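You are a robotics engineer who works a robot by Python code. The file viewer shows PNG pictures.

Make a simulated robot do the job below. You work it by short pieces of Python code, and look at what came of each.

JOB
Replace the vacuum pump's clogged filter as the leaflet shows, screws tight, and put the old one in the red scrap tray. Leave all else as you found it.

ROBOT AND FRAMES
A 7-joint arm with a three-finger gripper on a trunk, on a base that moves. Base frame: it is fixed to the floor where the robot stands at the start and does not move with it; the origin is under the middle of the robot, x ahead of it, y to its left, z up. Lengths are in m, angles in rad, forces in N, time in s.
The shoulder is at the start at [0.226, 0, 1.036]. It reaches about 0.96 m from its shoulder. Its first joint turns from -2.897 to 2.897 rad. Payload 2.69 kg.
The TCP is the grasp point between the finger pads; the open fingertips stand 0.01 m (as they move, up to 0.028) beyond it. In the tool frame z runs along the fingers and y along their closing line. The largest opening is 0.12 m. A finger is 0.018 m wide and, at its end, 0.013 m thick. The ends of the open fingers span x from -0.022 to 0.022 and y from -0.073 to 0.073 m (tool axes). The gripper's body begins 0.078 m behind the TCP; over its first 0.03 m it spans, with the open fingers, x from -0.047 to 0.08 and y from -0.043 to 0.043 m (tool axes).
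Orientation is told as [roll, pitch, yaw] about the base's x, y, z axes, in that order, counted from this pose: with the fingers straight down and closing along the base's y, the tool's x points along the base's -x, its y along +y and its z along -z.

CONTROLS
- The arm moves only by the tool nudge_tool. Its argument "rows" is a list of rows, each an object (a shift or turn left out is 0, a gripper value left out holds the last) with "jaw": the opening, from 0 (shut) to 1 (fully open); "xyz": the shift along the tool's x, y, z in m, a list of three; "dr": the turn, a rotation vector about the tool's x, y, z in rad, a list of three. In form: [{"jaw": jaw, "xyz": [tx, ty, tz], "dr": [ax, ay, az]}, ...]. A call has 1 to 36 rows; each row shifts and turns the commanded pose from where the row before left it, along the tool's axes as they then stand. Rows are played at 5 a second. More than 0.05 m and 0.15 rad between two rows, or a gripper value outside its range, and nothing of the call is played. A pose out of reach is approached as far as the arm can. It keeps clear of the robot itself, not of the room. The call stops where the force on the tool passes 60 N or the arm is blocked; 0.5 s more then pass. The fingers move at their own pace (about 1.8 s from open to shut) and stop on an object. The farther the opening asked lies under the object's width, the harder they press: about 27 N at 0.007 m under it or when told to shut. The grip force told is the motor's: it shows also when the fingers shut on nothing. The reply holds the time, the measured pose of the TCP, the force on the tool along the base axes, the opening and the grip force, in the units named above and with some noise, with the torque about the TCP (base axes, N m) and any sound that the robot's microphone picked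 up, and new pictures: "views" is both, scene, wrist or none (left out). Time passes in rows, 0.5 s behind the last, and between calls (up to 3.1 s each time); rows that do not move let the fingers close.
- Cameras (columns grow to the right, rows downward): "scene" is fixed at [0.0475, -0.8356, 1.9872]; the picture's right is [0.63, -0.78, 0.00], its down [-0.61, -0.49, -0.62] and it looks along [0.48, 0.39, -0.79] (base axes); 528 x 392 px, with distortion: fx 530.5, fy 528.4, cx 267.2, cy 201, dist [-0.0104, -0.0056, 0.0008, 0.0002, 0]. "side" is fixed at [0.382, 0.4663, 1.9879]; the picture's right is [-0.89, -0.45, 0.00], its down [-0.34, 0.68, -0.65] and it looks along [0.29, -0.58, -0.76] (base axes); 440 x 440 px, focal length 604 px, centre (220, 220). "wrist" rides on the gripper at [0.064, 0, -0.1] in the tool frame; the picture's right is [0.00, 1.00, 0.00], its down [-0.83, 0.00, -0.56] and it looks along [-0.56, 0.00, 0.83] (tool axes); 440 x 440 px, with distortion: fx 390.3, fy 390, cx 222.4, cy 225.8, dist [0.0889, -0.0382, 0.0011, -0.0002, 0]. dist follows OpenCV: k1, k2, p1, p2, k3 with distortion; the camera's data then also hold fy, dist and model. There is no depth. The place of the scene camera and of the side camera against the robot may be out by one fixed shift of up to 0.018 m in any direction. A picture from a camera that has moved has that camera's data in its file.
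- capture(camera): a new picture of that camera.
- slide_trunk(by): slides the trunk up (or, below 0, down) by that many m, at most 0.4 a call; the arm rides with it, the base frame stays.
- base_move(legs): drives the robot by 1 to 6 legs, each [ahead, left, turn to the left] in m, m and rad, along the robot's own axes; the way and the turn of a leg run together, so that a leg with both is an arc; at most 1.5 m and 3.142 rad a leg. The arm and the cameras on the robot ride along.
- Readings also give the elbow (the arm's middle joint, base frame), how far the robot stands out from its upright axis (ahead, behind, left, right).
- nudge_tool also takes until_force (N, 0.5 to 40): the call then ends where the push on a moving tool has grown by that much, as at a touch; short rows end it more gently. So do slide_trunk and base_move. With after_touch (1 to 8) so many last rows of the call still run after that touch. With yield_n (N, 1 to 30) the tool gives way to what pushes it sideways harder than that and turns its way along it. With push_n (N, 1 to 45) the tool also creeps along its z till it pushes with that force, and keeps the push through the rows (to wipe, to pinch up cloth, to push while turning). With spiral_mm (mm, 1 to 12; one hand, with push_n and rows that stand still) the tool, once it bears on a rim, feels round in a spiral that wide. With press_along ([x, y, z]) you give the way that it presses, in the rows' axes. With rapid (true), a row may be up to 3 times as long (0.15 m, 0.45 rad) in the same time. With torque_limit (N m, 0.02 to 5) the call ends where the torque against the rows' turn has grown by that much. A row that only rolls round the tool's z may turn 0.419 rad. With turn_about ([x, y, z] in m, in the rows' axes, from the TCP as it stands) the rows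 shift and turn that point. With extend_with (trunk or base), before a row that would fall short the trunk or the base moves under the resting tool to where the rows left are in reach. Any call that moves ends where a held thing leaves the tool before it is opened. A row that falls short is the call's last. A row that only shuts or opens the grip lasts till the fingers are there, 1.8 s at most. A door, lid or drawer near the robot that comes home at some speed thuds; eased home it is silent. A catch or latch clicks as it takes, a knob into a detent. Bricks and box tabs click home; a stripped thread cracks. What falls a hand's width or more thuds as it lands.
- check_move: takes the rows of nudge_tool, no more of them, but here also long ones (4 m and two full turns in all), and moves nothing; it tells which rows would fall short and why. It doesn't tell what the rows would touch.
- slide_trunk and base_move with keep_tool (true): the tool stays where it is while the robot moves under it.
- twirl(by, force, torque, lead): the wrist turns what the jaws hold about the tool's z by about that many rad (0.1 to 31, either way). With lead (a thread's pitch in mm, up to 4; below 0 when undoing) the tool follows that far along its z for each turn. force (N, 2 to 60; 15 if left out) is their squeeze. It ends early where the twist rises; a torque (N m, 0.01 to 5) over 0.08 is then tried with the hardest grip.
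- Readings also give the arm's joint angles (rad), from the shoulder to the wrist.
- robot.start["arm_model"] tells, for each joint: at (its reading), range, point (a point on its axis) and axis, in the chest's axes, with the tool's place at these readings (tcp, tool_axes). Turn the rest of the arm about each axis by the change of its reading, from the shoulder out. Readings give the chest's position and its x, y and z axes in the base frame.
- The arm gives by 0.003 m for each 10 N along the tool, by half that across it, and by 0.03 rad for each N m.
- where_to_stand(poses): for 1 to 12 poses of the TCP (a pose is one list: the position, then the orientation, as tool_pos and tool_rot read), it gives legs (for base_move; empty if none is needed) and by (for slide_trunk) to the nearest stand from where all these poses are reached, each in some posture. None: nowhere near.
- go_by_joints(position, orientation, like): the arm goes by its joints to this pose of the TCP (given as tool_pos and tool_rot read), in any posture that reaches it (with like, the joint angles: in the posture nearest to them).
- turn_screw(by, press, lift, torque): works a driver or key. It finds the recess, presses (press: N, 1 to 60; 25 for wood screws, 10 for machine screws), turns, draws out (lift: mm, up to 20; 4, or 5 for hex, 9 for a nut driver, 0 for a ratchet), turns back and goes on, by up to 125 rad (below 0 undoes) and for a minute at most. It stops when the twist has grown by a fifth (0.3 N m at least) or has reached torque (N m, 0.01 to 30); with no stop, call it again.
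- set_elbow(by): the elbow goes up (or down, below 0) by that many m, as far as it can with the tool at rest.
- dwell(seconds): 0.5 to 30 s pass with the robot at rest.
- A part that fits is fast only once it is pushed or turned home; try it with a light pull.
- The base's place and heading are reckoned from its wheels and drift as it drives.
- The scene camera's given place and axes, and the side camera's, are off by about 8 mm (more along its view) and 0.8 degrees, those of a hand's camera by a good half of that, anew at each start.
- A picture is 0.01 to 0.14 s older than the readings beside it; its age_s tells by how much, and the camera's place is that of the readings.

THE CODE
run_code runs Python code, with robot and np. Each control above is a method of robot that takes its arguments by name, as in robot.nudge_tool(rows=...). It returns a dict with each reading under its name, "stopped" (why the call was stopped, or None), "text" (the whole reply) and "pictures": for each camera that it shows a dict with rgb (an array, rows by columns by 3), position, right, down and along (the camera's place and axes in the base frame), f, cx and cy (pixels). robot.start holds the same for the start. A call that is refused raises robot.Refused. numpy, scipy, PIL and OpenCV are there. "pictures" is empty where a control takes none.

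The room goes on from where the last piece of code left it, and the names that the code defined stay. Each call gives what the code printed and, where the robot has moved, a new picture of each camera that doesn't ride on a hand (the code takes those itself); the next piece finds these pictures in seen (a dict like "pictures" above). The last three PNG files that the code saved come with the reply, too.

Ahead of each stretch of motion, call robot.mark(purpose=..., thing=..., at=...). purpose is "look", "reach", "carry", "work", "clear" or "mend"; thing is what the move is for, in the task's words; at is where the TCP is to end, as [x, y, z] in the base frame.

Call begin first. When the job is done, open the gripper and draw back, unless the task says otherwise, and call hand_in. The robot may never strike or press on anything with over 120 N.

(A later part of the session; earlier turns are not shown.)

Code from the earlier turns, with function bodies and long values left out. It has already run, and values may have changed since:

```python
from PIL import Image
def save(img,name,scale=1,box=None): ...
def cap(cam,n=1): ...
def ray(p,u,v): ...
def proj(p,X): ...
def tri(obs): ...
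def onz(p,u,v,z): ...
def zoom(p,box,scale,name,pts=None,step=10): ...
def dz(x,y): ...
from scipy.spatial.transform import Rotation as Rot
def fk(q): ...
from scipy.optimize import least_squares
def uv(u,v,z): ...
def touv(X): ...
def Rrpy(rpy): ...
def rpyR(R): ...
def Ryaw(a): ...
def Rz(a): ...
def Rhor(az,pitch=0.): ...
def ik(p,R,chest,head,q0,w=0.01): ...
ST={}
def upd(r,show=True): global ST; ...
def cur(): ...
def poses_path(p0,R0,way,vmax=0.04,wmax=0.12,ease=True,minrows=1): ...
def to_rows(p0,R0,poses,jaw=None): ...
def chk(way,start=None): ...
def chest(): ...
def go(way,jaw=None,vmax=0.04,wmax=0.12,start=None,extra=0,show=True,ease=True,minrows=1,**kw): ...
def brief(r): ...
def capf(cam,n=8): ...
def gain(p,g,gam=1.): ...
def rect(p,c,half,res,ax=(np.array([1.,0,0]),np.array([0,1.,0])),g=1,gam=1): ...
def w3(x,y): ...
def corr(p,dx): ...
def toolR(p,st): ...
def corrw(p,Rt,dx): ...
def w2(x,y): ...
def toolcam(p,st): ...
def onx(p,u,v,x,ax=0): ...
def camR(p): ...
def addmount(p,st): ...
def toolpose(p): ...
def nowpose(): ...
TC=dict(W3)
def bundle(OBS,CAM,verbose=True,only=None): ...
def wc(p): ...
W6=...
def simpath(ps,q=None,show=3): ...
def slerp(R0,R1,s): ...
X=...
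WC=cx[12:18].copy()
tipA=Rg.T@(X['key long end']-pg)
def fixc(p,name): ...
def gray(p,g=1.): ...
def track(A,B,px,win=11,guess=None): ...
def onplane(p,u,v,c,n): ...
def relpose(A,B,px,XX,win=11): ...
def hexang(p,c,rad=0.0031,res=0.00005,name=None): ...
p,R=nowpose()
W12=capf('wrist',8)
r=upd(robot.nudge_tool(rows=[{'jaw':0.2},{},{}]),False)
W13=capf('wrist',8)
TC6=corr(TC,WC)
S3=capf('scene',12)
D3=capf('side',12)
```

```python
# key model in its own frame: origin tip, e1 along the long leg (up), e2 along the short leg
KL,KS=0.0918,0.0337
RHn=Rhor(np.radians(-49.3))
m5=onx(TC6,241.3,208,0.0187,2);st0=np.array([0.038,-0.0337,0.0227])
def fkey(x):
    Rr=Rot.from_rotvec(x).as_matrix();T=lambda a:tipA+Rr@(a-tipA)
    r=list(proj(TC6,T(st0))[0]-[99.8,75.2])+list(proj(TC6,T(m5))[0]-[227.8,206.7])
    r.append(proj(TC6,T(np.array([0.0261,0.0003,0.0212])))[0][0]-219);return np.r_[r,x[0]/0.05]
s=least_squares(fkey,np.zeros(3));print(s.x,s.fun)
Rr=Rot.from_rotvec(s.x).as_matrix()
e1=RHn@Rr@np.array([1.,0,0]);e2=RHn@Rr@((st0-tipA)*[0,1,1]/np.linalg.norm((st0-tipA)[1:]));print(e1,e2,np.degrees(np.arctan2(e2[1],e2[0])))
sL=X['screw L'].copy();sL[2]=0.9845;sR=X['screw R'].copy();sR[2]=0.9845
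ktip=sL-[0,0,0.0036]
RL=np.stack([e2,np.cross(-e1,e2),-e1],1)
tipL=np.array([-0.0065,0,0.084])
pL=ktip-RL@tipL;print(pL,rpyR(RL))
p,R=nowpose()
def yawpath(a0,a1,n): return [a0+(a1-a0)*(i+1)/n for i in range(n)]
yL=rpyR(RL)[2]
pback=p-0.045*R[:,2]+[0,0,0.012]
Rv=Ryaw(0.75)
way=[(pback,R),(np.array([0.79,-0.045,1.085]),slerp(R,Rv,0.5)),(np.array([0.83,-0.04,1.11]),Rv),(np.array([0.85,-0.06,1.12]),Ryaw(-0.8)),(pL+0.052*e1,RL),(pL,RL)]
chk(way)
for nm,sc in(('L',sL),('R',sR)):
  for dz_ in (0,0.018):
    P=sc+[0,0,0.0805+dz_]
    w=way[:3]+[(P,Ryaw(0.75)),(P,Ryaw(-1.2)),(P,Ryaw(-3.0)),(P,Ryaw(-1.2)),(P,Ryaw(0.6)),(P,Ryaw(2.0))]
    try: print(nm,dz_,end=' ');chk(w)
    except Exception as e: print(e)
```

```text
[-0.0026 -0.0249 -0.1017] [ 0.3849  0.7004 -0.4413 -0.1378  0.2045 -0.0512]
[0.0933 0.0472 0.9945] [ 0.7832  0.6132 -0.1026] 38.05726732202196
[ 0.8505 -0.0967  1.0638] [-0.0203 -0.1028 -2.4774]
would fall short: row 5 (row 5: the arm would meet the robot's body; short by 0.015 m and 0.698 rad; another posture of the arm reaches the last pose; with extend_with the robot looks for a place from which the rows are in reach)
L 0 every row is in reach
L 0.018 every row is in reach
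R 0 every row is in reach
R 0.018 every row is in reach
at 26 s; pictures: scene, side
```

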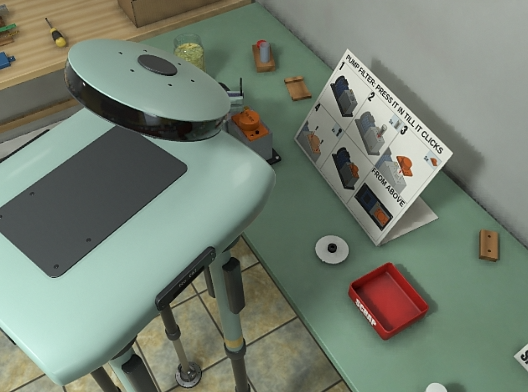

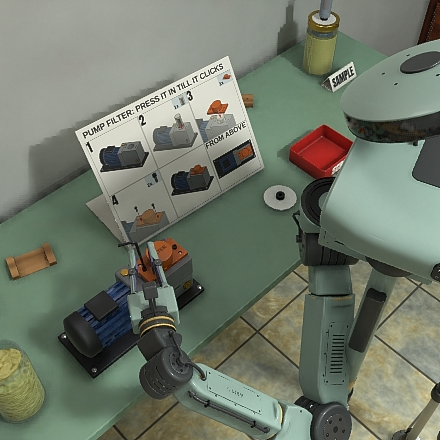

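```python
def chk2(ps,p0,R0):
    # thin out to <=36 rows
    k=int(np.ceil(len(ps)/36));q=ps[k-1::k]
    if len(ps)%k: q=q+[ps[-1]]
    print(len(ps),robot.check_move(rows=to_rows(p0,R0,q[-36:] if len(q)>36 else q))['text'])
sh=np.array([e2[0],e2[1],0]);sh/=np.linalg.norm(sh)
Rv=Ryaw(1.2)
pside=pL-0.055*e2
wayA=[(p-0.05*R[:,2]+[0,0,0.012],R),(np.array([0.775,-0.05,1.075]),slerp(R,Rv,0.5)),(np.array([0.775,-0.075,1.075]),Rv),(np.array([0.785,-0.11,1.072]),Ryaw(-0.8)),(pside,RL),(pL,RL)]
pfar=pL+0.065*e2
wayB=[(p-0.05*R[:,2]+[0,0,0.012],R),(np.array([0.80,-0.025,1.075]),slerp(R,Rv,0.5)),(np.array([0.85,-0.015,1.075]),Rv),(np.array([0.89,-0.02,1.07]),Ryaw(-0.8)),(pfar,RL),(pL,RL)]
wayC=[(p-0.05*R[:,2]+[0,0,0.012],R),(np.array([0.79,-0.04,1.075]),slerp(R,Rv,0.5)),(np.array([0.82,-0.03,1.075]),Rv),(np.array([0.83,-0.035,1.08]),Ryaw(-1.2)),(np.array([0.845,-0.06,1.115]),Ryaw(-2.2)),(pL+0.05*e1,RL),(pL,RL)]
for w in (wayA,wayB,wayC):
    ps=poses_path(p,R,w,0.04,0.145);chk2(ps,p,R)
simpath(poses_path(p,R,wayB,0.04,0.145),show=3)
```

```text
42 every row is in reach
42 every row is in reach
42 would fall short: row 20 (row 20: the arm would meet the robot's body; short by 0.019 m and 0.157 rad; another posture of the arm reaches the last pose; with extend_with the robot looks for a place from which the rows are in reach)
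0 [-2.09  0.87  1.03  2.07 -2.43 -1.36 -2.3 ] 0.0 elb [0.4   0.102 0.817] wr [0.582 0.321 1.04 ] tcp [0.787 0.205 1.04 ]
3 [-1.97  1.11  0.92  1.86 -2.48 -1.61 -2.16] 0.0 elb [0.392 0.155 0.896] wr [0.576 0.371 1.12 ] tcp [0.758 0.233 1.062]
6 [-1.85  1.35  0.88  1.75 -2.4  -1.83 -1.99] 0.0 elb [0.412 0.198 0.98 ] wr [0.625 0.379 1.21 ] tcp [0.76  0.242 1.074]
9 [-1.74  1.53  0.89  1.71 -2.24 -1.98 -1.8 ] 0.0 elb [0.444 0.22  1.045] wr [0.692 0.354 1.272] tcp [0.771 0.253 1.075]
12 [-1.67  1.75  1.    1.72 -2.06 -2.01 -1.57] 0.0 elb [0.474 0.223 1.119] wr [0.773 0.305 1.306] tcp [0.796 0.267 1.075]
15 [-1.62  1.83  1.06  1.75 -1.95 -2.01 -1.26] 0.0 elb [0.494 0.221 1.146] wr [0.812 0.274 1.31 ] tcp [0.812 0.273 1.075]
18 [-1.59  1.83  1.07  1.72 -1.94 -2.01 -0.83] 0.0 elb [0.504 0.225 1.146] wr [0.823 0.277 1.31 ] tcp [0.823 0.277 1.074]
21 [-1.56  1.83  1.07  1.7  -1.93 -2.01 -0.39] 0.0 elb [0.513 0.227 1.145] wr [0.832 0.279 1.309] tcp [0.832 0.279 1.073]
24 [-1.54  1.83  1.08  1.69 -1.92 -2.01  0.04] 0.0 elb [0.52  0.229 1.144] wr [0.839 0.28  1.307] tcp [0.839 0.28  1.072]
27 [-1.53  1.82  1.08  1.68 -1.91 -2.01  0.47] 0.0 elb [0.525 0.231 1.143] wr [0.845 0.28  1.306] tcp [0.845 0.28  1.07 ]
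30 [-1.51  1.82  1.1   1.66 -1.92 -2.01  0.9 ] 0.0 elb [0.531 0.232 1.142] wr [0.85  0.285 1.303] tcp [0.85  0.279 1.067]
33 [-1.49  1.83  1.12  1.65 -1.95 -2.01  1.32] 0.0 elb [0.537 0.233 1.143] wr [0.86  0.287 1.298] tcp [0.855 0.274 1.063]
36 [-1.47  1.84  1.14  1.65 -1.97 -2.01  1.73] 0.0 elb [0.545 0.233 1.146] wr [0.872 0.281 1.293] tcp [0.862 0.265 1.059]
39 [-1.45  1.86  1.15  1.68 -2.01 -2.01  2.09] 0.0 elb [0.551 0.233 1.151] wr [0.883 0.262 1.292] tcp [0.866 0.244 1.058]
41 [-1.55  1.86  1.07  1.87 -2.12 -1.99  1.97] 0.0 elb [0.518 0.225 1.155] wr [0.851 0.212 1.298] tcp [0.834 0.195 1.064]
at 26 s; pictures: scene, side
```

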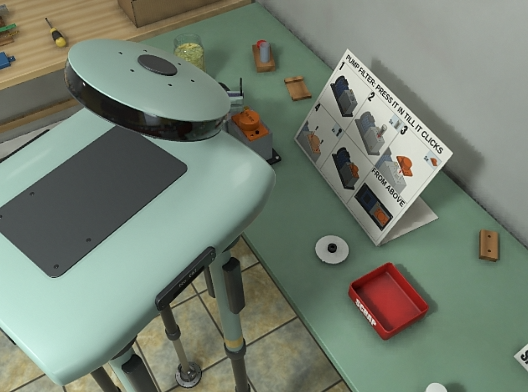

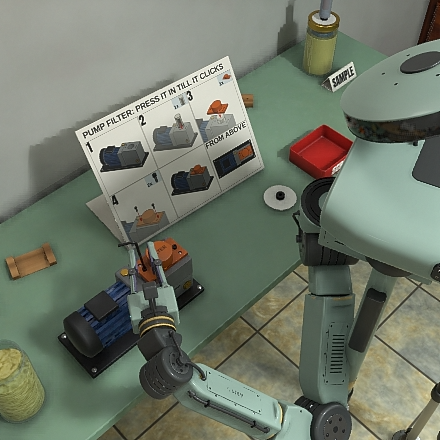

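```python
def boxes(w):
    h=w/2
    return [((-.022,.022),(h,h+.014),(-.022,.028)),((-.009,.009),(-h-.014,-h),(-.022,.028)),((-.023,.023),(min(h,.012),max(h+.024,.04)),(-.08,-.02)),((-.01,.01),(-max(h+.024,.04),-min(h,.012)),(-.08,-.02)),
            ((-.047,.047),(-.05,.05),(-.17,-.078)),((.04,.105),(-.022,.022),(-.16,-.078)),((-.06,.06),(-.06,.06),(-.3,-.17))]
def clear(ps,P,w):
    out=[]
    for p_,R_ in ps:
        L=(P-p_)@R_;d=[]
        for b in boxes(w):
            b=np.array(b);d.append(np.linalg.norm(np.maximum(np.maximum(b[:,0]-L,L-b[:,1]),0),axis=1).min())
        out.append(min(d))
    return np.round(np.array(out)*1000).astype(int)
keypts=np.array([ktip+e1*t for t in np.linspace(0,KL,30)]+[ktip+e1*KL+e2*t for t in np.linspace(0,KS,12)])
dc=(sL+sR)/2
domepts=np.array([[dc[0]+r_*np.cos(a),dc[1]+r_*np.sin(a),1.007] for r_ in(0,0.013,0.0265) for a in np.linspace(0,6.28,30)])
wayB=[(p-0.05*R[:,2]+[0,0,0.012],R),(np.array([0.795,-0.02,1.075]),slerp(R,Rv,0.5)),(np.array([0.85,-0.005,1.075]),Rv),(np.array([0.895,-0.01,1.07]),Ryaw(-0.8)),(pfar,RL)]
ps=poses_path(p,R,wayB,0.03,0.17);print(len(ps),clear(ps,keypts,0.03),clear(ps,domepts,0.03))
print(robot.check_move(rows=to_rows(p,R,ps))['text'])
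if clear(ps,keypts,0.03).min()>=7 and len(ps)<=36:
    robot.mark(purpose='reach',thing='hex key',at=[float(x) for x in pL])
    r=go(wayB,start=(p,R),vmax=0.03,wmax=0.17,jaw=0.25,rapid=True)
    W14=capf('wrist',10);addmount(W14,ST)
    zoom(gain(W14,1.5),(0,0,440,440),3,'a.png',step=50,pts=proj(wc(W14),keypts[::4]))
```

```text
36 [14 41 52 53 54 55 56 57 57 54 54 55 56 53 50 47 45 43 41 41 41 41 40 39 40 42 45 46 46 47 45 40 34 28 24 22] [ 11  36  52  64  74  83  88  90  90  91  94  98 103 107 106 104 102 101 100  99 100 100 101 101 100 100  99  98  98  97  96  93  86  78  71  67]
every row is in reach
t 33.9 pos [0.902, -0.0581, 1.0562] rot [-0.025, -0.106, -2.482] F [0.1, 0.4, 0.0] T [-0.01, 0.01, -0.02] w 0.0301 g 0.1
  q [-1.477, 1.934, 1.225, 1.663, -2.061, -1.937, 2.15] elbow [0.5883, 0.025, 1.1778] chest [0.4264, -0.3027, 1.0362] stopped None {"joints allow a turn about the tool's z of": [0.873, -0.175]}
  err [ 0.6 -1.3 -0.9] mm [ 0.0017  0.0054 -0.0051] 36 rows
at 34 s; pictures: scene, side, a.png
```

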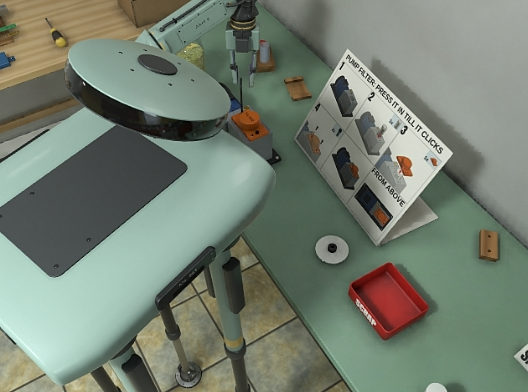

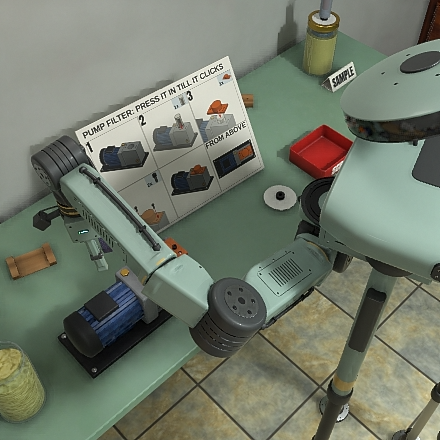

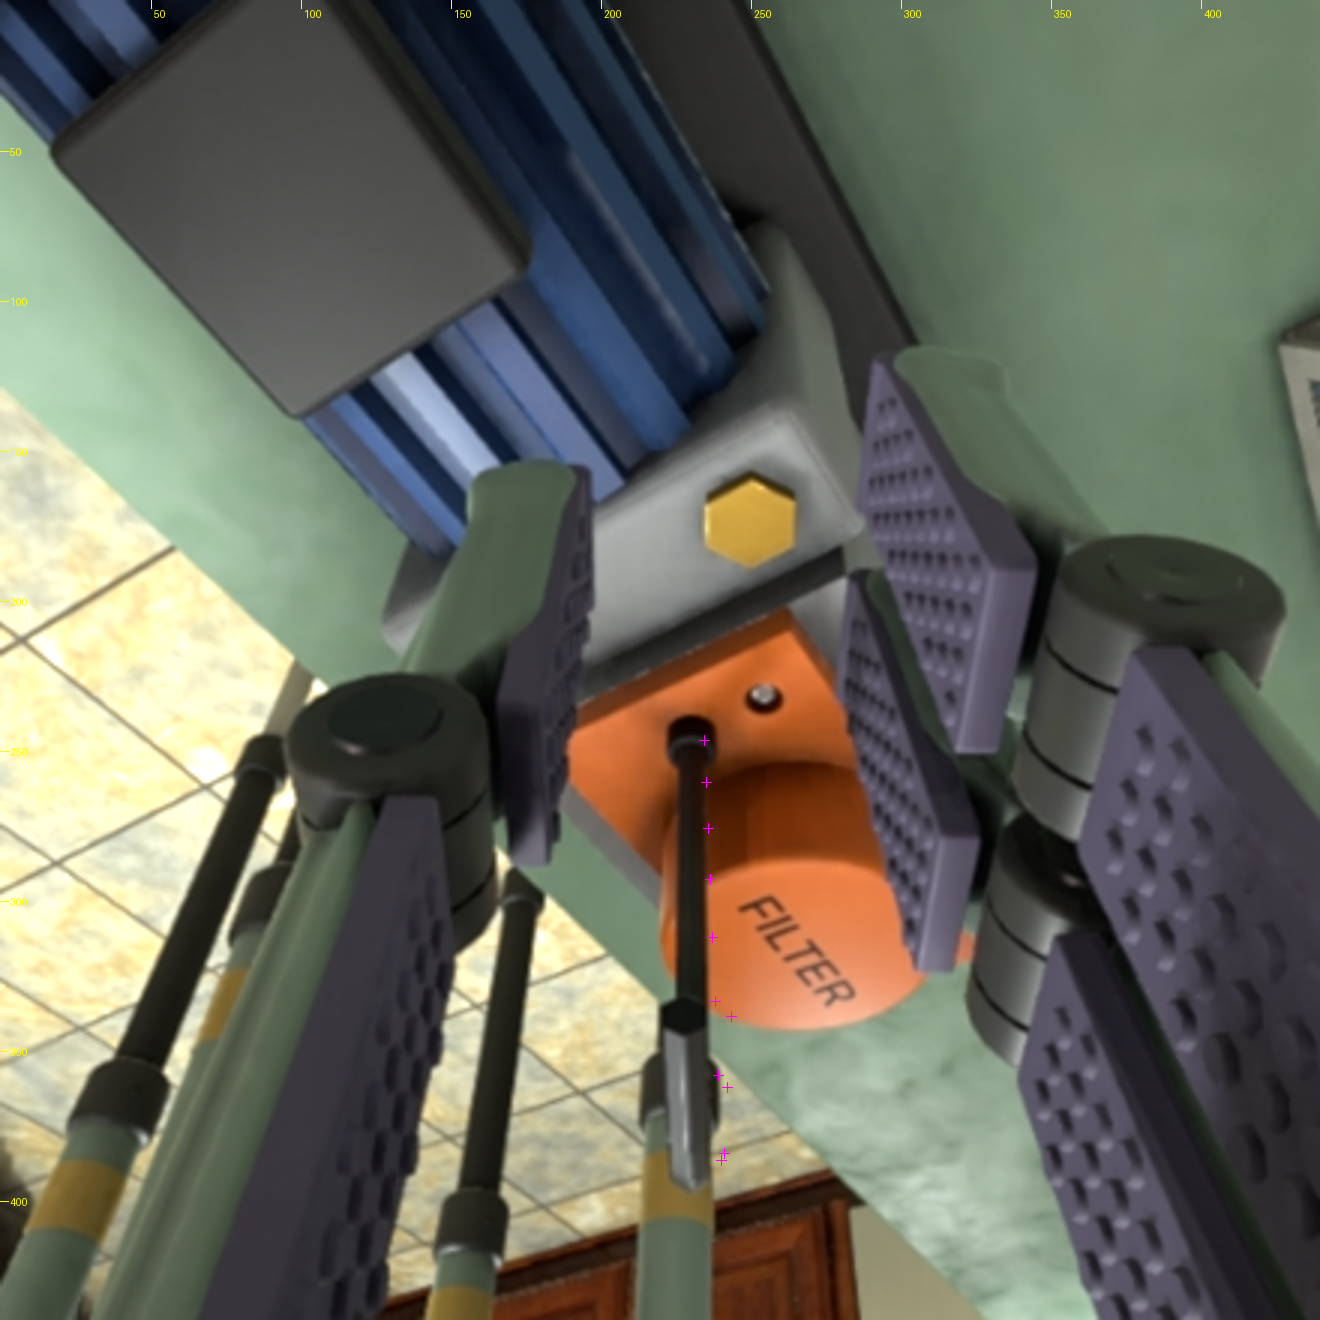

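```python
zoom(gain(W14,2.5),(180,145,300,270),9,'a.png',step=5)
zoom(gain(W14,2),(205,270,320,410),8,'b.png',step=5)
```

```text
at 34 s; pictures: a.png, b.png
```

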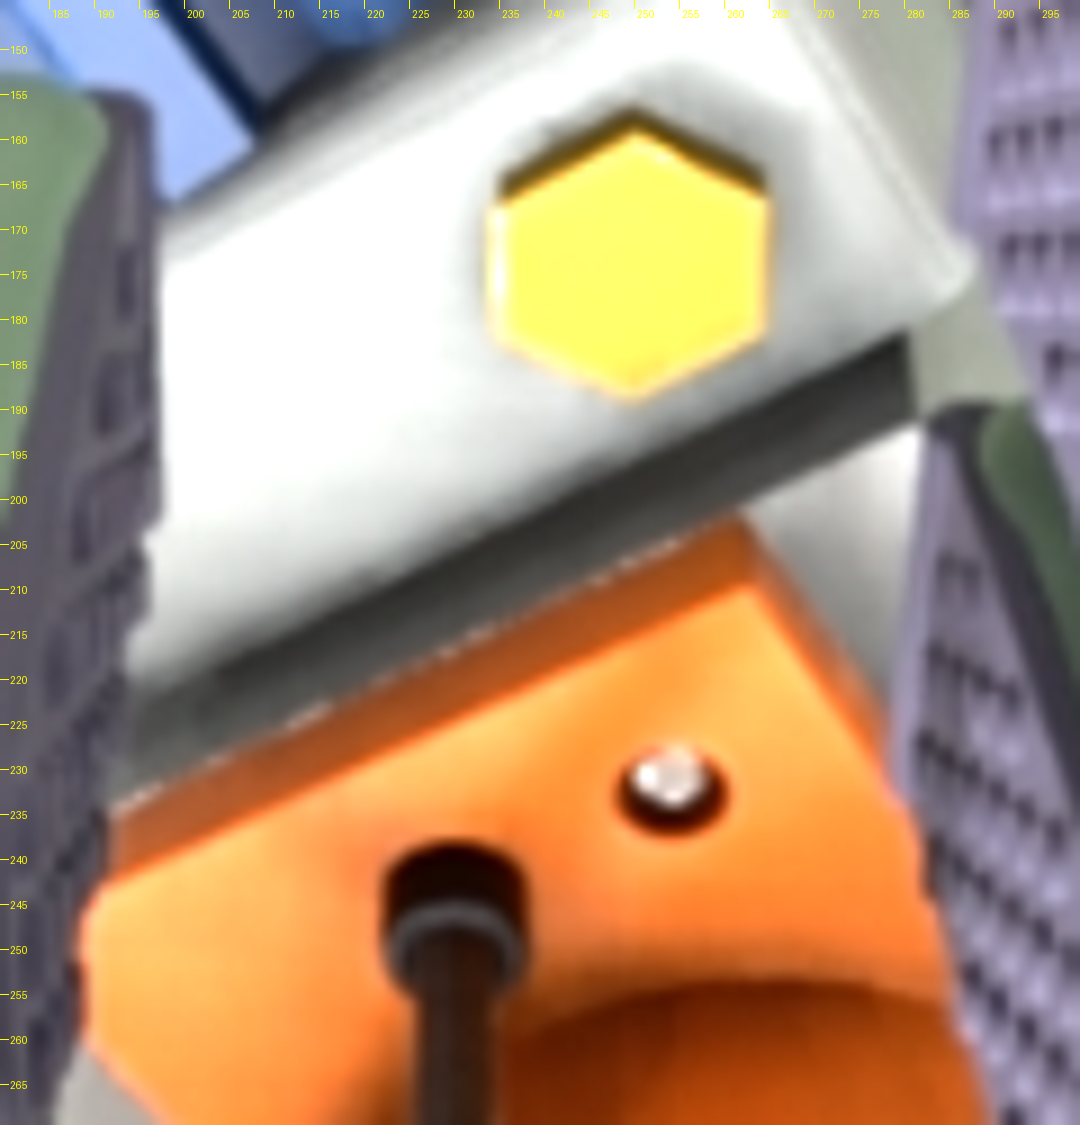

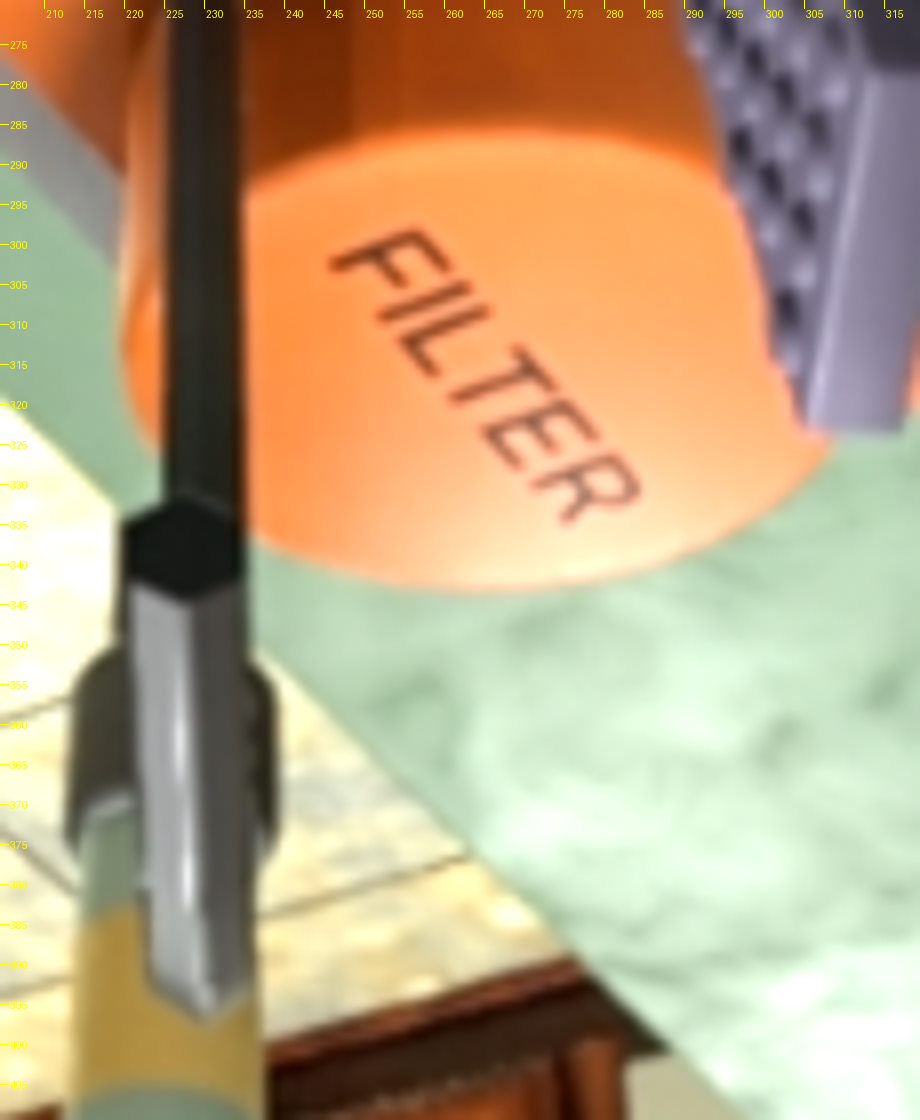

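```python
Wc=wc(W14);p,R=toolpose(W14)
sLv=onz(Wc,230.2,250.8,0.9845);print('screw L seen',sLv,sL,'pin',onz(Wc,254.2,232.3,0.9785),X['pin L'],'plug',onz(Wc,249.7,174,X['brass plug'][2]),X['brass plug'])
def uat(cam,A,B,v):
    P=proj(cam,np.linspace(A,B,50));i=np.argsort(P[:,1]);return np.interp(v,P[i,1],P[i,0])
def fk2(x):
    Rr=Rot.from_rotvec(x).as_matrix();a=Rr@e1;b=Rr@e2;t=sLv-0.0036*a
    r=list(proj(Wc,t+a*KL+b*KS)[0]-[227.5,338.2]);r.append(uat(Wc,t,t+a*KL,320)-229.8);r.append(uat(Wc,t+a*KL,t+a*KL+b*KS,380)-229.3);return np.array(r)
s=least_squares(fk2,np.zeros(3));print(s.x,s.fun)
Rr=Rot.from_rotvec(s.x).as_matrix();e1n=Rr@e1;e2n=Rr@e2;ktipn=sLv-0.0036*e1n
print(e1n,e2n,np.degrees(np.arctan2(e2n[1],e2n[0])),np.degrees(np.arccos(e1n[2])))
RL=np.stack([e2n,np.cross(-e1n,e2n),-e1n],1);pL=ktipn-RL@tipL;print(pL,R.T@(pL-p))
pm=pL+0.03*e2n
chk([(pm,RL),(pL,RL)],(p,R))
r=go([(pm,RL),(pL,RL)],start=(p,R),vmax=0.015,extra=1)
W15=capf('wrist',10);addmount(W15,ST)
keypts=np.array([ktipn+e1n*t for t in np.linspace(0,KL,30)]+[ktipn+e1n*KL+e2n*t for t in np.linspace(0,KS,12)])
TC6=corr(TC,WC)
zoom(gain(W15,2),(140,60,340,340),5,'a.png',step=10,pts=proj(TC6,[tipL-[0,0,0.0036],tipL+[0,0,-KL],tipL+[KS,0,-KL]]))
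```

```text
screw L seen [ 0.836  -0.1027  0.9845] [ 0.8376 -0.1046  0.9845] pin [ 0.8513 -0.1076  0.9785] [ 0.8525 -0.1098  0.9775] plug [ 0.8742 -0.0847  0.9684] [ 0.8752 -0.0869  0.9684]
[ 0.0049 -0.0247  0.0439] [ 0.0402 -0.0036  0.2028 -0.136 ]
[0.0667 0.0459 0.9967] [ 0.7578  0.6475 -0.0805] 40.51174546663232 4.644112420307089
[ 0.8463 -0.0948  1.0641] [-0.0676 -0.0027 -0.0005]
every row is in reach
t 35.6 pos [0.8478, -0.097, 1.0644] rot [-0.005, -0.082, -2.433] F [0.0, -1.7, -0.3] T [-0.04, 0.02, 0.02] w 0.0301 g 0.1
  q [-1.625, 1.946, 1.114, 1.892, -2.168, -1.887, 1.983] elbow [0.5399, 0.0258, 1.1855] chest [0.4263, -0.3027, 1.0363] stopped None {"joints allow a turn about the tool's z of": [1.047, 0.0]}
  err [ 1.5 -2.2  0.3] mm [-0.0035 -0.0012  0.0018] 7 rows
at 36 s; pictures: scene, side, a.png
```

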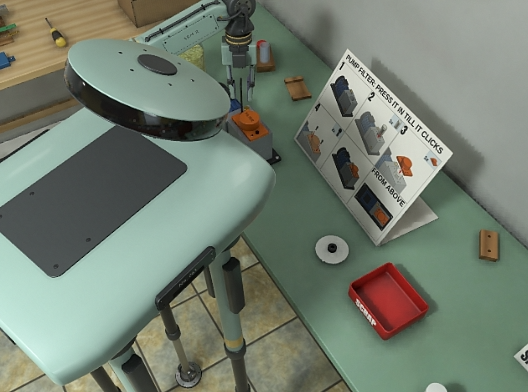

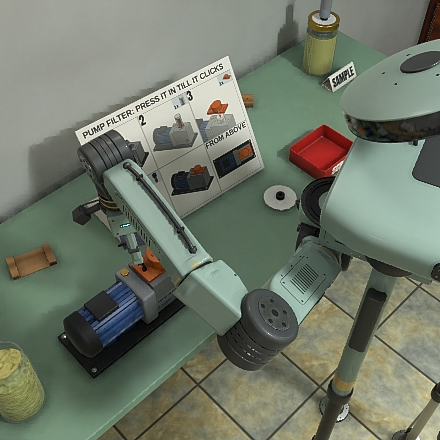

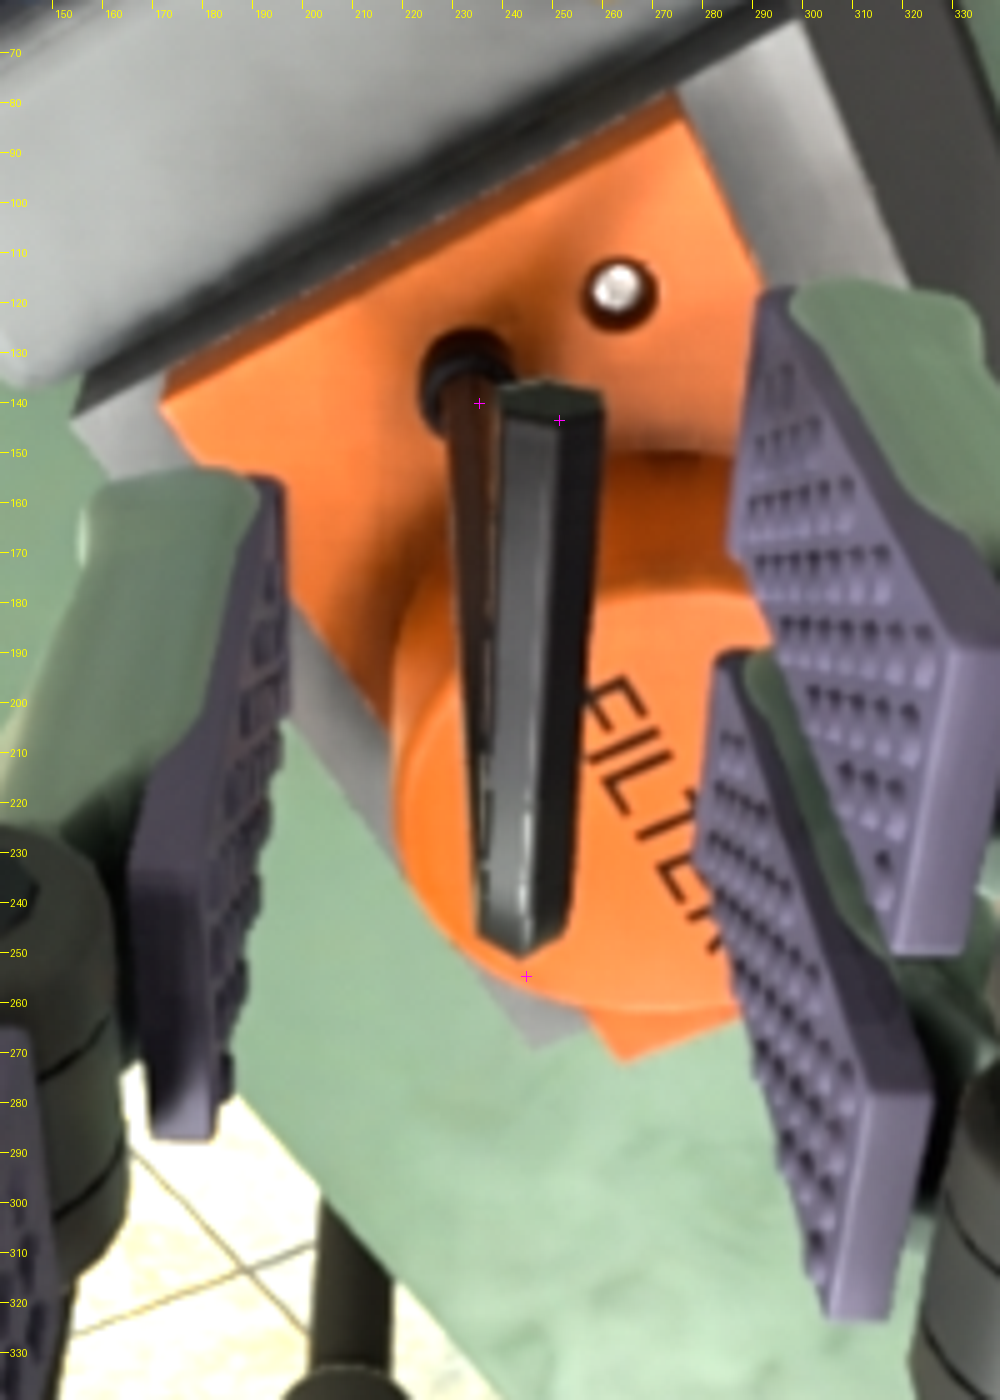

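```python
rows=[{'xyz':[0.0010,-0.0004,0],'dr':[0.008,0.009,0],'jaw':0.15},{'jaw':0.15},{'jaw':0.0},{}]
r=upd(robot.nudge_tool(rows=rows),False);brief(r)
W16=capf('wrist',10);addmount(W16,ST)
p,R=nowpose();print('F tool',R.T@r['wrist_force'],'T tool',R.T@r['ft_torque'])
zoom(gain(W16,2),(140,60,340,340),5,'a.png',step=10,pts=proj(TC6,[tipL-[0,0,0.0036],tipL+[0,0,-KL],tipL+[KS,0,-KL]]))
```

```text
t 37.0 pos [0.847, -0.0962, 1.0634] rot [-0.013, -0.076, -2.431] F [-0.9, -0.1, -0.4] T [0.01, 0.02, -0.02] w 0.0053 g 25.4
  q [-1.623, 1.95, 1.115, 1.894, -2.159, -1.888, 1.983] elbow [0.5379, 0.0266, 1.1835] chest [0.4263, -0.3027, 1.0363] stopped None {'mean force': [-0.14, -0.01, -0.16], "joints allow a turn about the tool's z of": [1.047, 0.0]}
F tool [-0.7173 -0.504   0.4598] T tool [ 0.022  -0.0084  0.0186]
at 37 s; pictures: scene, side, a.png
```

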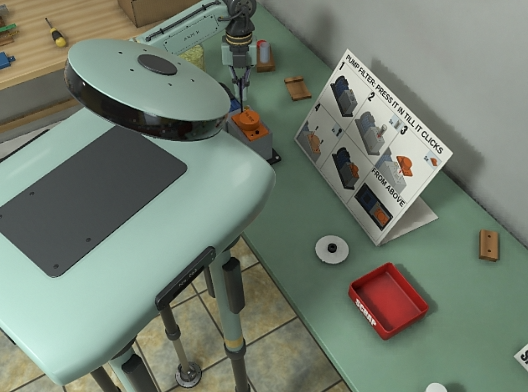

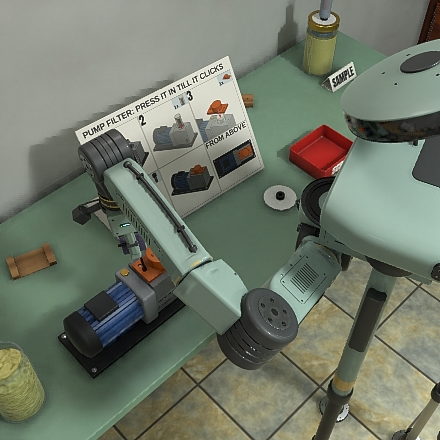

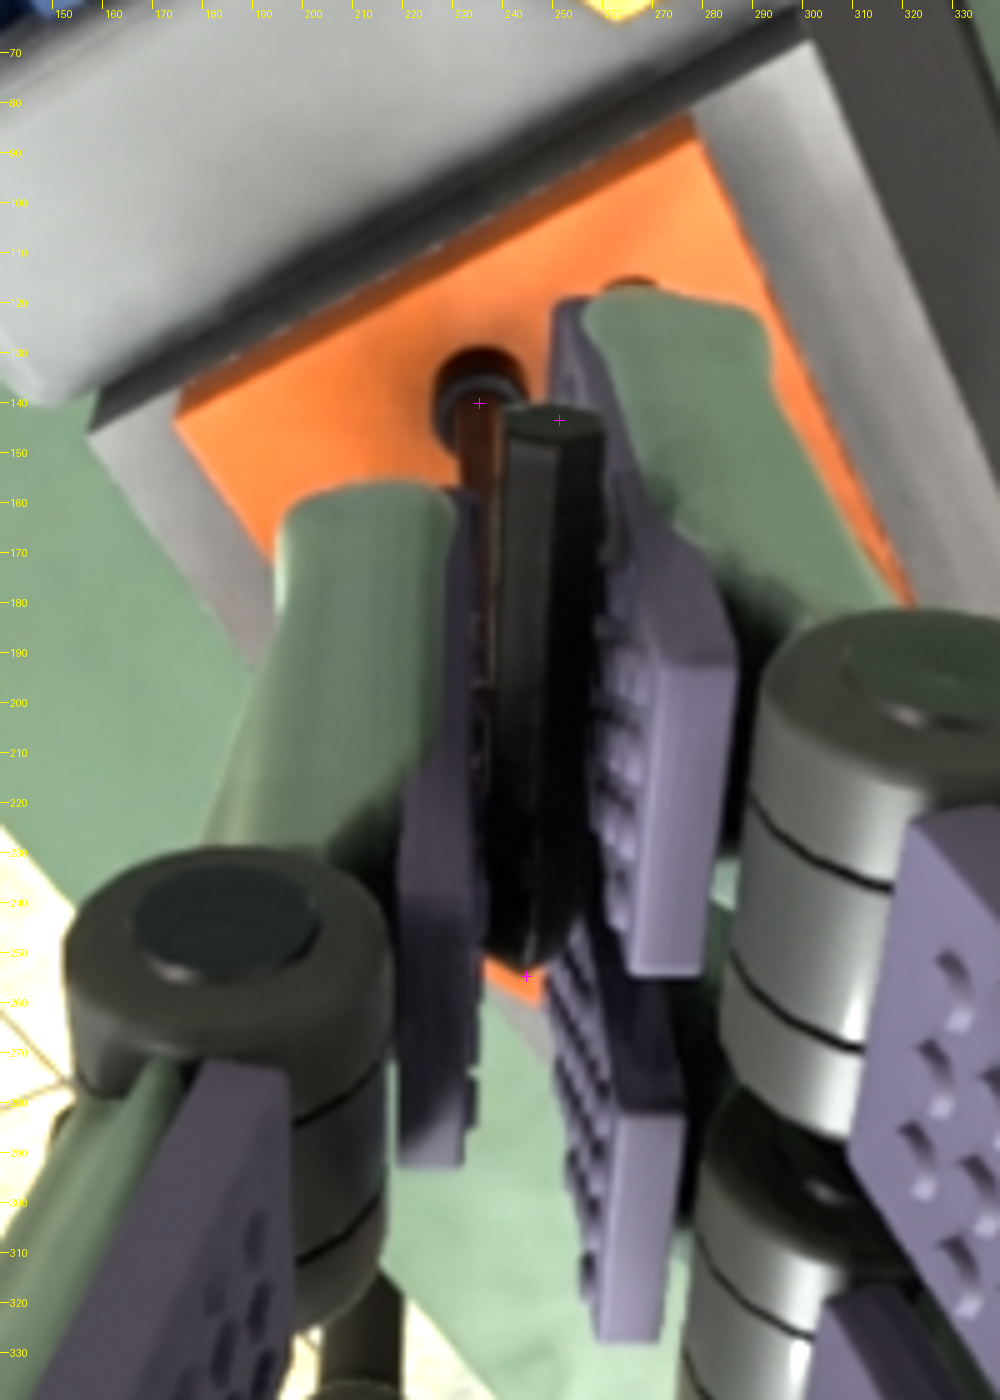

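```python
def tool_ft(r):
    R=Rrpy(r['tool_rot']);F=np.array(r.get('mean force',r['wrist_force']));T=np.array(r['ft_torque'])
    return R.T@F,R.T@(T-np.cross(R@tipL,F))
robot.mark(purpose='work',thing='left cover screw (undo)',at=[float(x) for x in sLv+[0,0,0.08]])
Rr_=Rrpy(ST['tool_rot']);Rm=slerp(R,Rr_,0.5)
zt_=Rm.T@np.array([0,0,-1.]);ax=np.cross([0,0,1.],zt_);ang=np.arcsin(np.linalg.norm(ax));ax/=np.linalg.norm(ax);print(ax*ang)
piv=[float(x) for x in tipL-[0,0,0.002]]
rows=[{'dr':[float(x) for x in ax*ang/3],'xyz':[0,0,0.0004]}]*3+[{'dr':[0,0,-0.025]}]*16
r=upd(robot.nudge_tool(rows=rows,turn_about=piv,torque_limit=0.4),False);brief(r);print(tool_ft(r))
W17=capf('wrist',6)
zoom(gain(W17,2),(140,60,340,340),4,'a.png',step=10,pts=proj(TC6,[tipL-[0,0,0.0036],tipL+[0,0,-KL],tipL+[KS,0,-KL]]))
```

```text
[-0.0137  0.0738  0.    ]
t 41.2 pos [0.8395, -0.0982, 1.064] rot [0.002, 0.002, -2.03] F [1.3, -0.8, 0.0] T [-0.08, -0.07, -0.01] w 0.0053 g 25.3
  q [-1.676, 1.939, 1.065, 1.969, -2.126, -1.85, 1.564] elbow [0.5234, 0.0288, 1.1816] chest [0.4263, -0.3028, 1.0362] stopped None {"joints allow a turn about the tool's z of": [1.396, 0.0]}
(array([-0.1409,  1.5199,  0.0028]), array([ 0.0294, -0.0289,  0.0196]))
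at 41 s; pictures: scene, side, a.png
```

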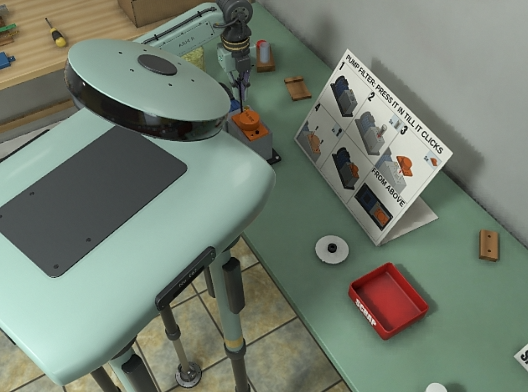

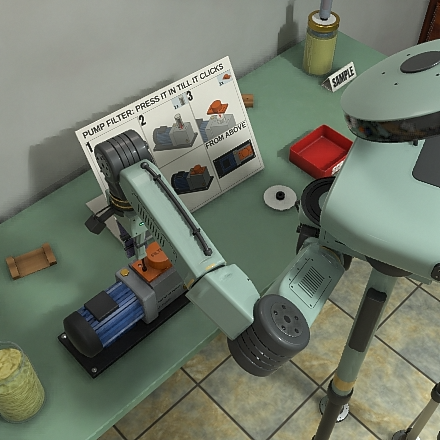

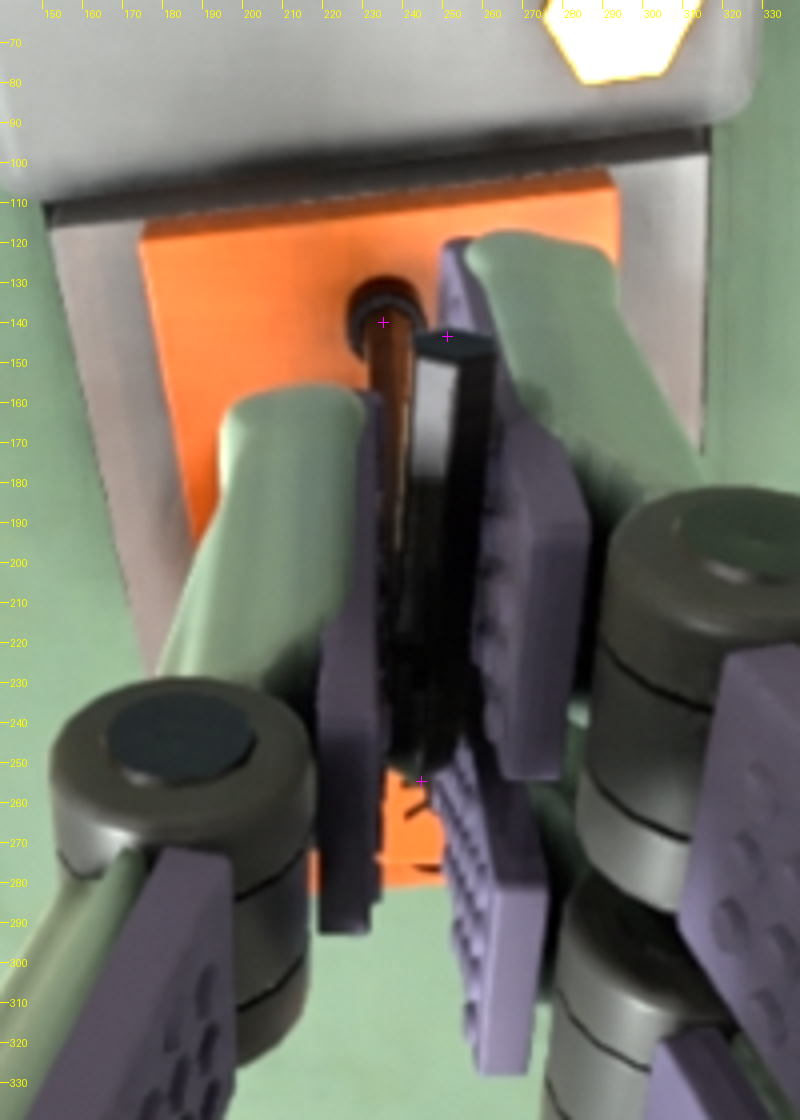

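```python
PITCH=0.001
def turnrows(ang,step):
    n=int(np.ceil(abs(ang)/step));w=np.ones(n)
    return [{'dr':[0,0,float(ang/n)],'xyz':[0,0,float(PITCH*ang/n/2/np.pi)]} for i in range(n)]
def screwpix(W,ref=None): pass
turned=0.4
print(robot.check_move(rows=[{'dr':[0,0,-1.0]}]*4+[{'dr':[0,0,-0.19]}]+[{'dr':[0,0,1.0]}]*5+[{'dr':[0,0,0.3]}])['text'])
ims=[]
for k in range(2):
    r=upd(robot.nudge_tool(rows=turnrows(-2.094,0.14)+[{},{}],turn_about=[float(x) for x in tipL],torque_limit=0.3),False);brief(r);print(tool_ft(r))
    W=capf('wrist',6);ims.append(np.array(zoom(gain(W,2),(195,100,295,270),6,None,step=10,pts=proj(TC6,[tipL-[0,0,0.0036],tipL+[0,0,-KL],tipL+[KS,0,-KL]]))))
    if r['stopped']: break
    turned+=2.094
    if np.linalg.norm(tool_ft(r)[0][:2])>5: break
Image.fromarray(np.hstack(ims)).save('a.png')
```

```text
every row is in reach
t 44.6 pos [0.8298, -0.1037, 1.0651] rot [-0.003, -0.005, 0.07] F [-0.6, -2.0, 2.5] T [-0.11, 0.0, -0.04] w 0.0053 g 25.5
  q [-1.709, 1.953, 1.052, 2.004, -2.154, -1.831, -0.543] elbow [0.5116, 0.0262, 1.1874] chest [0.4261, -0.3029, 1.0363] stopped None {'mean force': [-0.14, -1.42, 3.07], "joints allow a turn about the tool's z of": [3.665, 0.0]}
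(array([ 0.2236, -1.4159, -3.0669]), array([-0.009 ,  0.009 ,  0.0302]))
t 48.1 pos [0.8407, -0.1096, 1.0648] rot [-0.001, 0.0, 2.16] F [0.0, -0.3, 3.5] T [-0.02, -0.03, -0.02] w 0.0053 g 25.7
  q [-1.672, 1.965, 1.07, 1.981, -2.15, -1.827, -2.646] elbow [0.5238, 0.0225, 1.1925] chest [0.4261, -0.3028, 1.0357] stopped None {'mean force': [-0.06, -0.83, 3.1], "joints allow a turn about the tool's z of": [5.76, 0.0]}
(array([ 0.6567,  0.508 , -3.1005]), array([ 0.0565, -0.0017,  0.0233]))
at 48 s; pictures: scene, side, a.png
```

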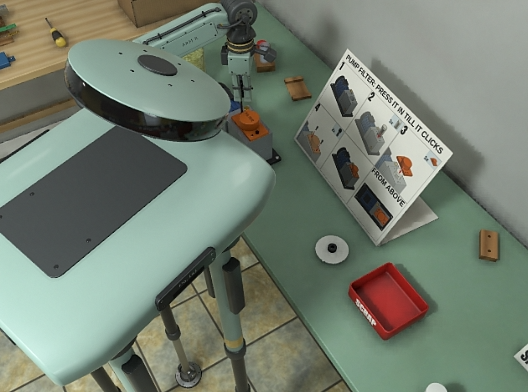

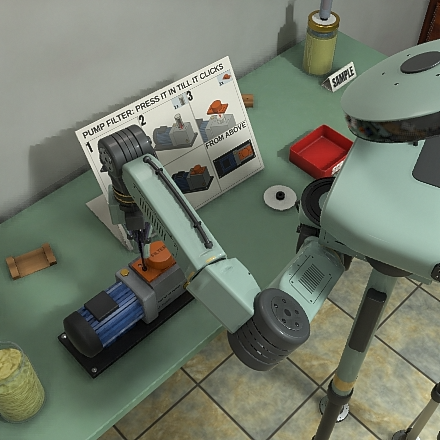

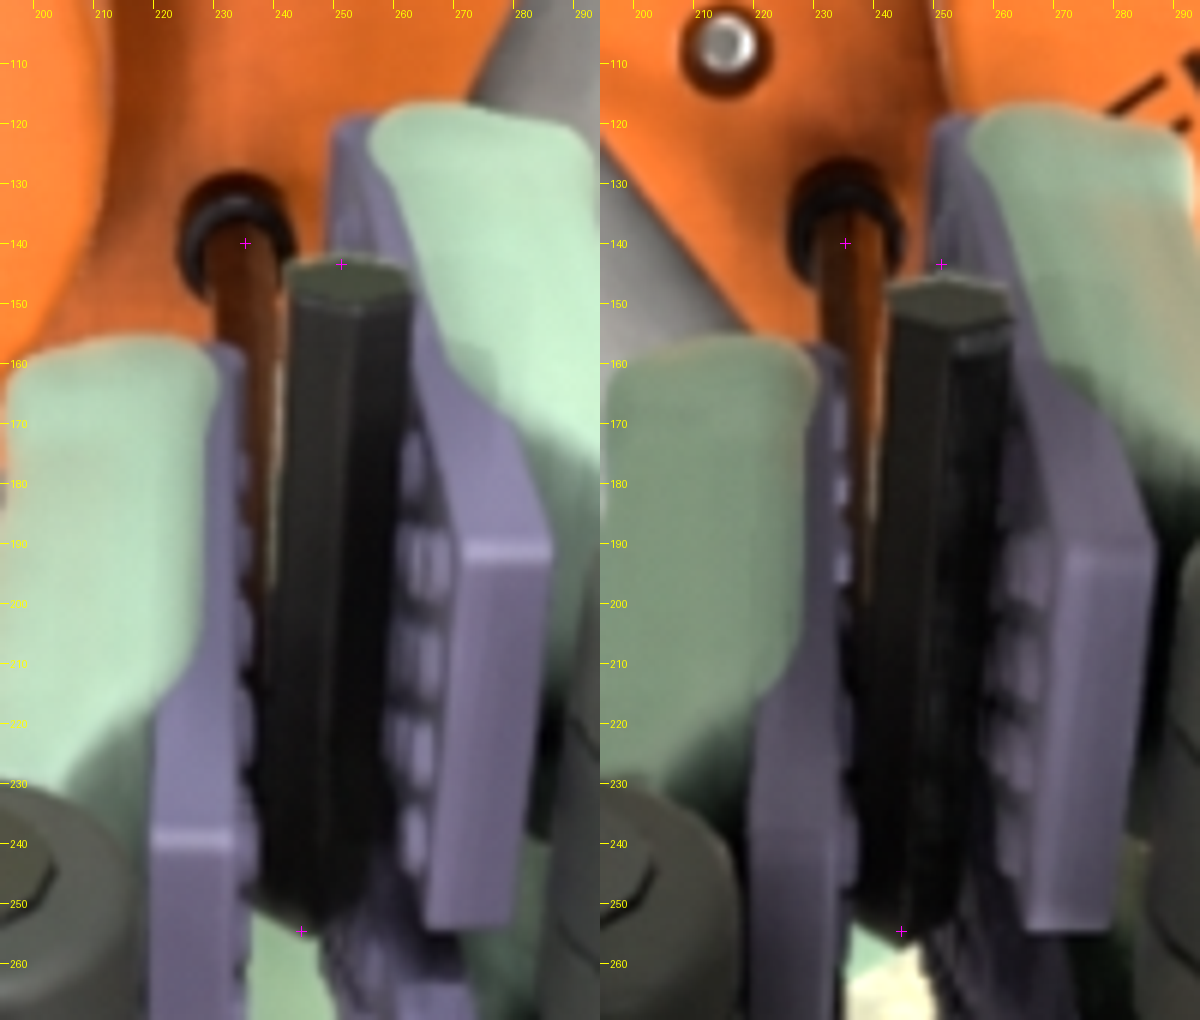

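```python
PIV=[float(x) for x in tipL]
def backrows(ang,step=0.4):
    n=int(np.ceil(abs(ang)/step))+1;w=np.ones(n);w[0]=w[-1]=.5;w=w/w.sum()
    return [{'dr':[0,0,float(ang*x)]} for x in w]
rows=[{'dr':[0,0,0.03],'xyz':[0,0,-0.003]},{'xyz':[0,0,-0.0035]},{}]+backrows(5.236+0.02)+[{}]
r=upd(robot.nudge_tool(rows=rows,turn_about=PIV,rapid=True),False);brief(r);print(tool_ft(r))
W18=capf('wrist',10)
zoom(gain(W18,4),(210,110,275,165),16,'a.png',step=5,pts=proj(TC6,[tipL,tipL+[0,0,0.0029],tipL+[KS,0,-KL]]))
```

```text
t 52.1 pos [0.8431, -0.1044, 1.0711] rot [-0.001, 0.002, -3.127] F [-0.7, -0.1, -0.4] T [0.01, 0.03, -0.01] w 0.0053 g 25.4
  q [-1.607, 1.871, 1.012, 1.957, -2.091, -1.936, 2.597] elbow [0.5423, 0.0367, 1.1599] chest [0.4263, -0.3027, 1.0365] stopped None {"joints allow a turn about the tool's z of": [0.349, -0.349]}
(array([-0.7022,  0.0902,  0.3985]), array([0.018 , 0.0266, 0.0106]))
at 52 s; pictures: scene, side, a.png
```

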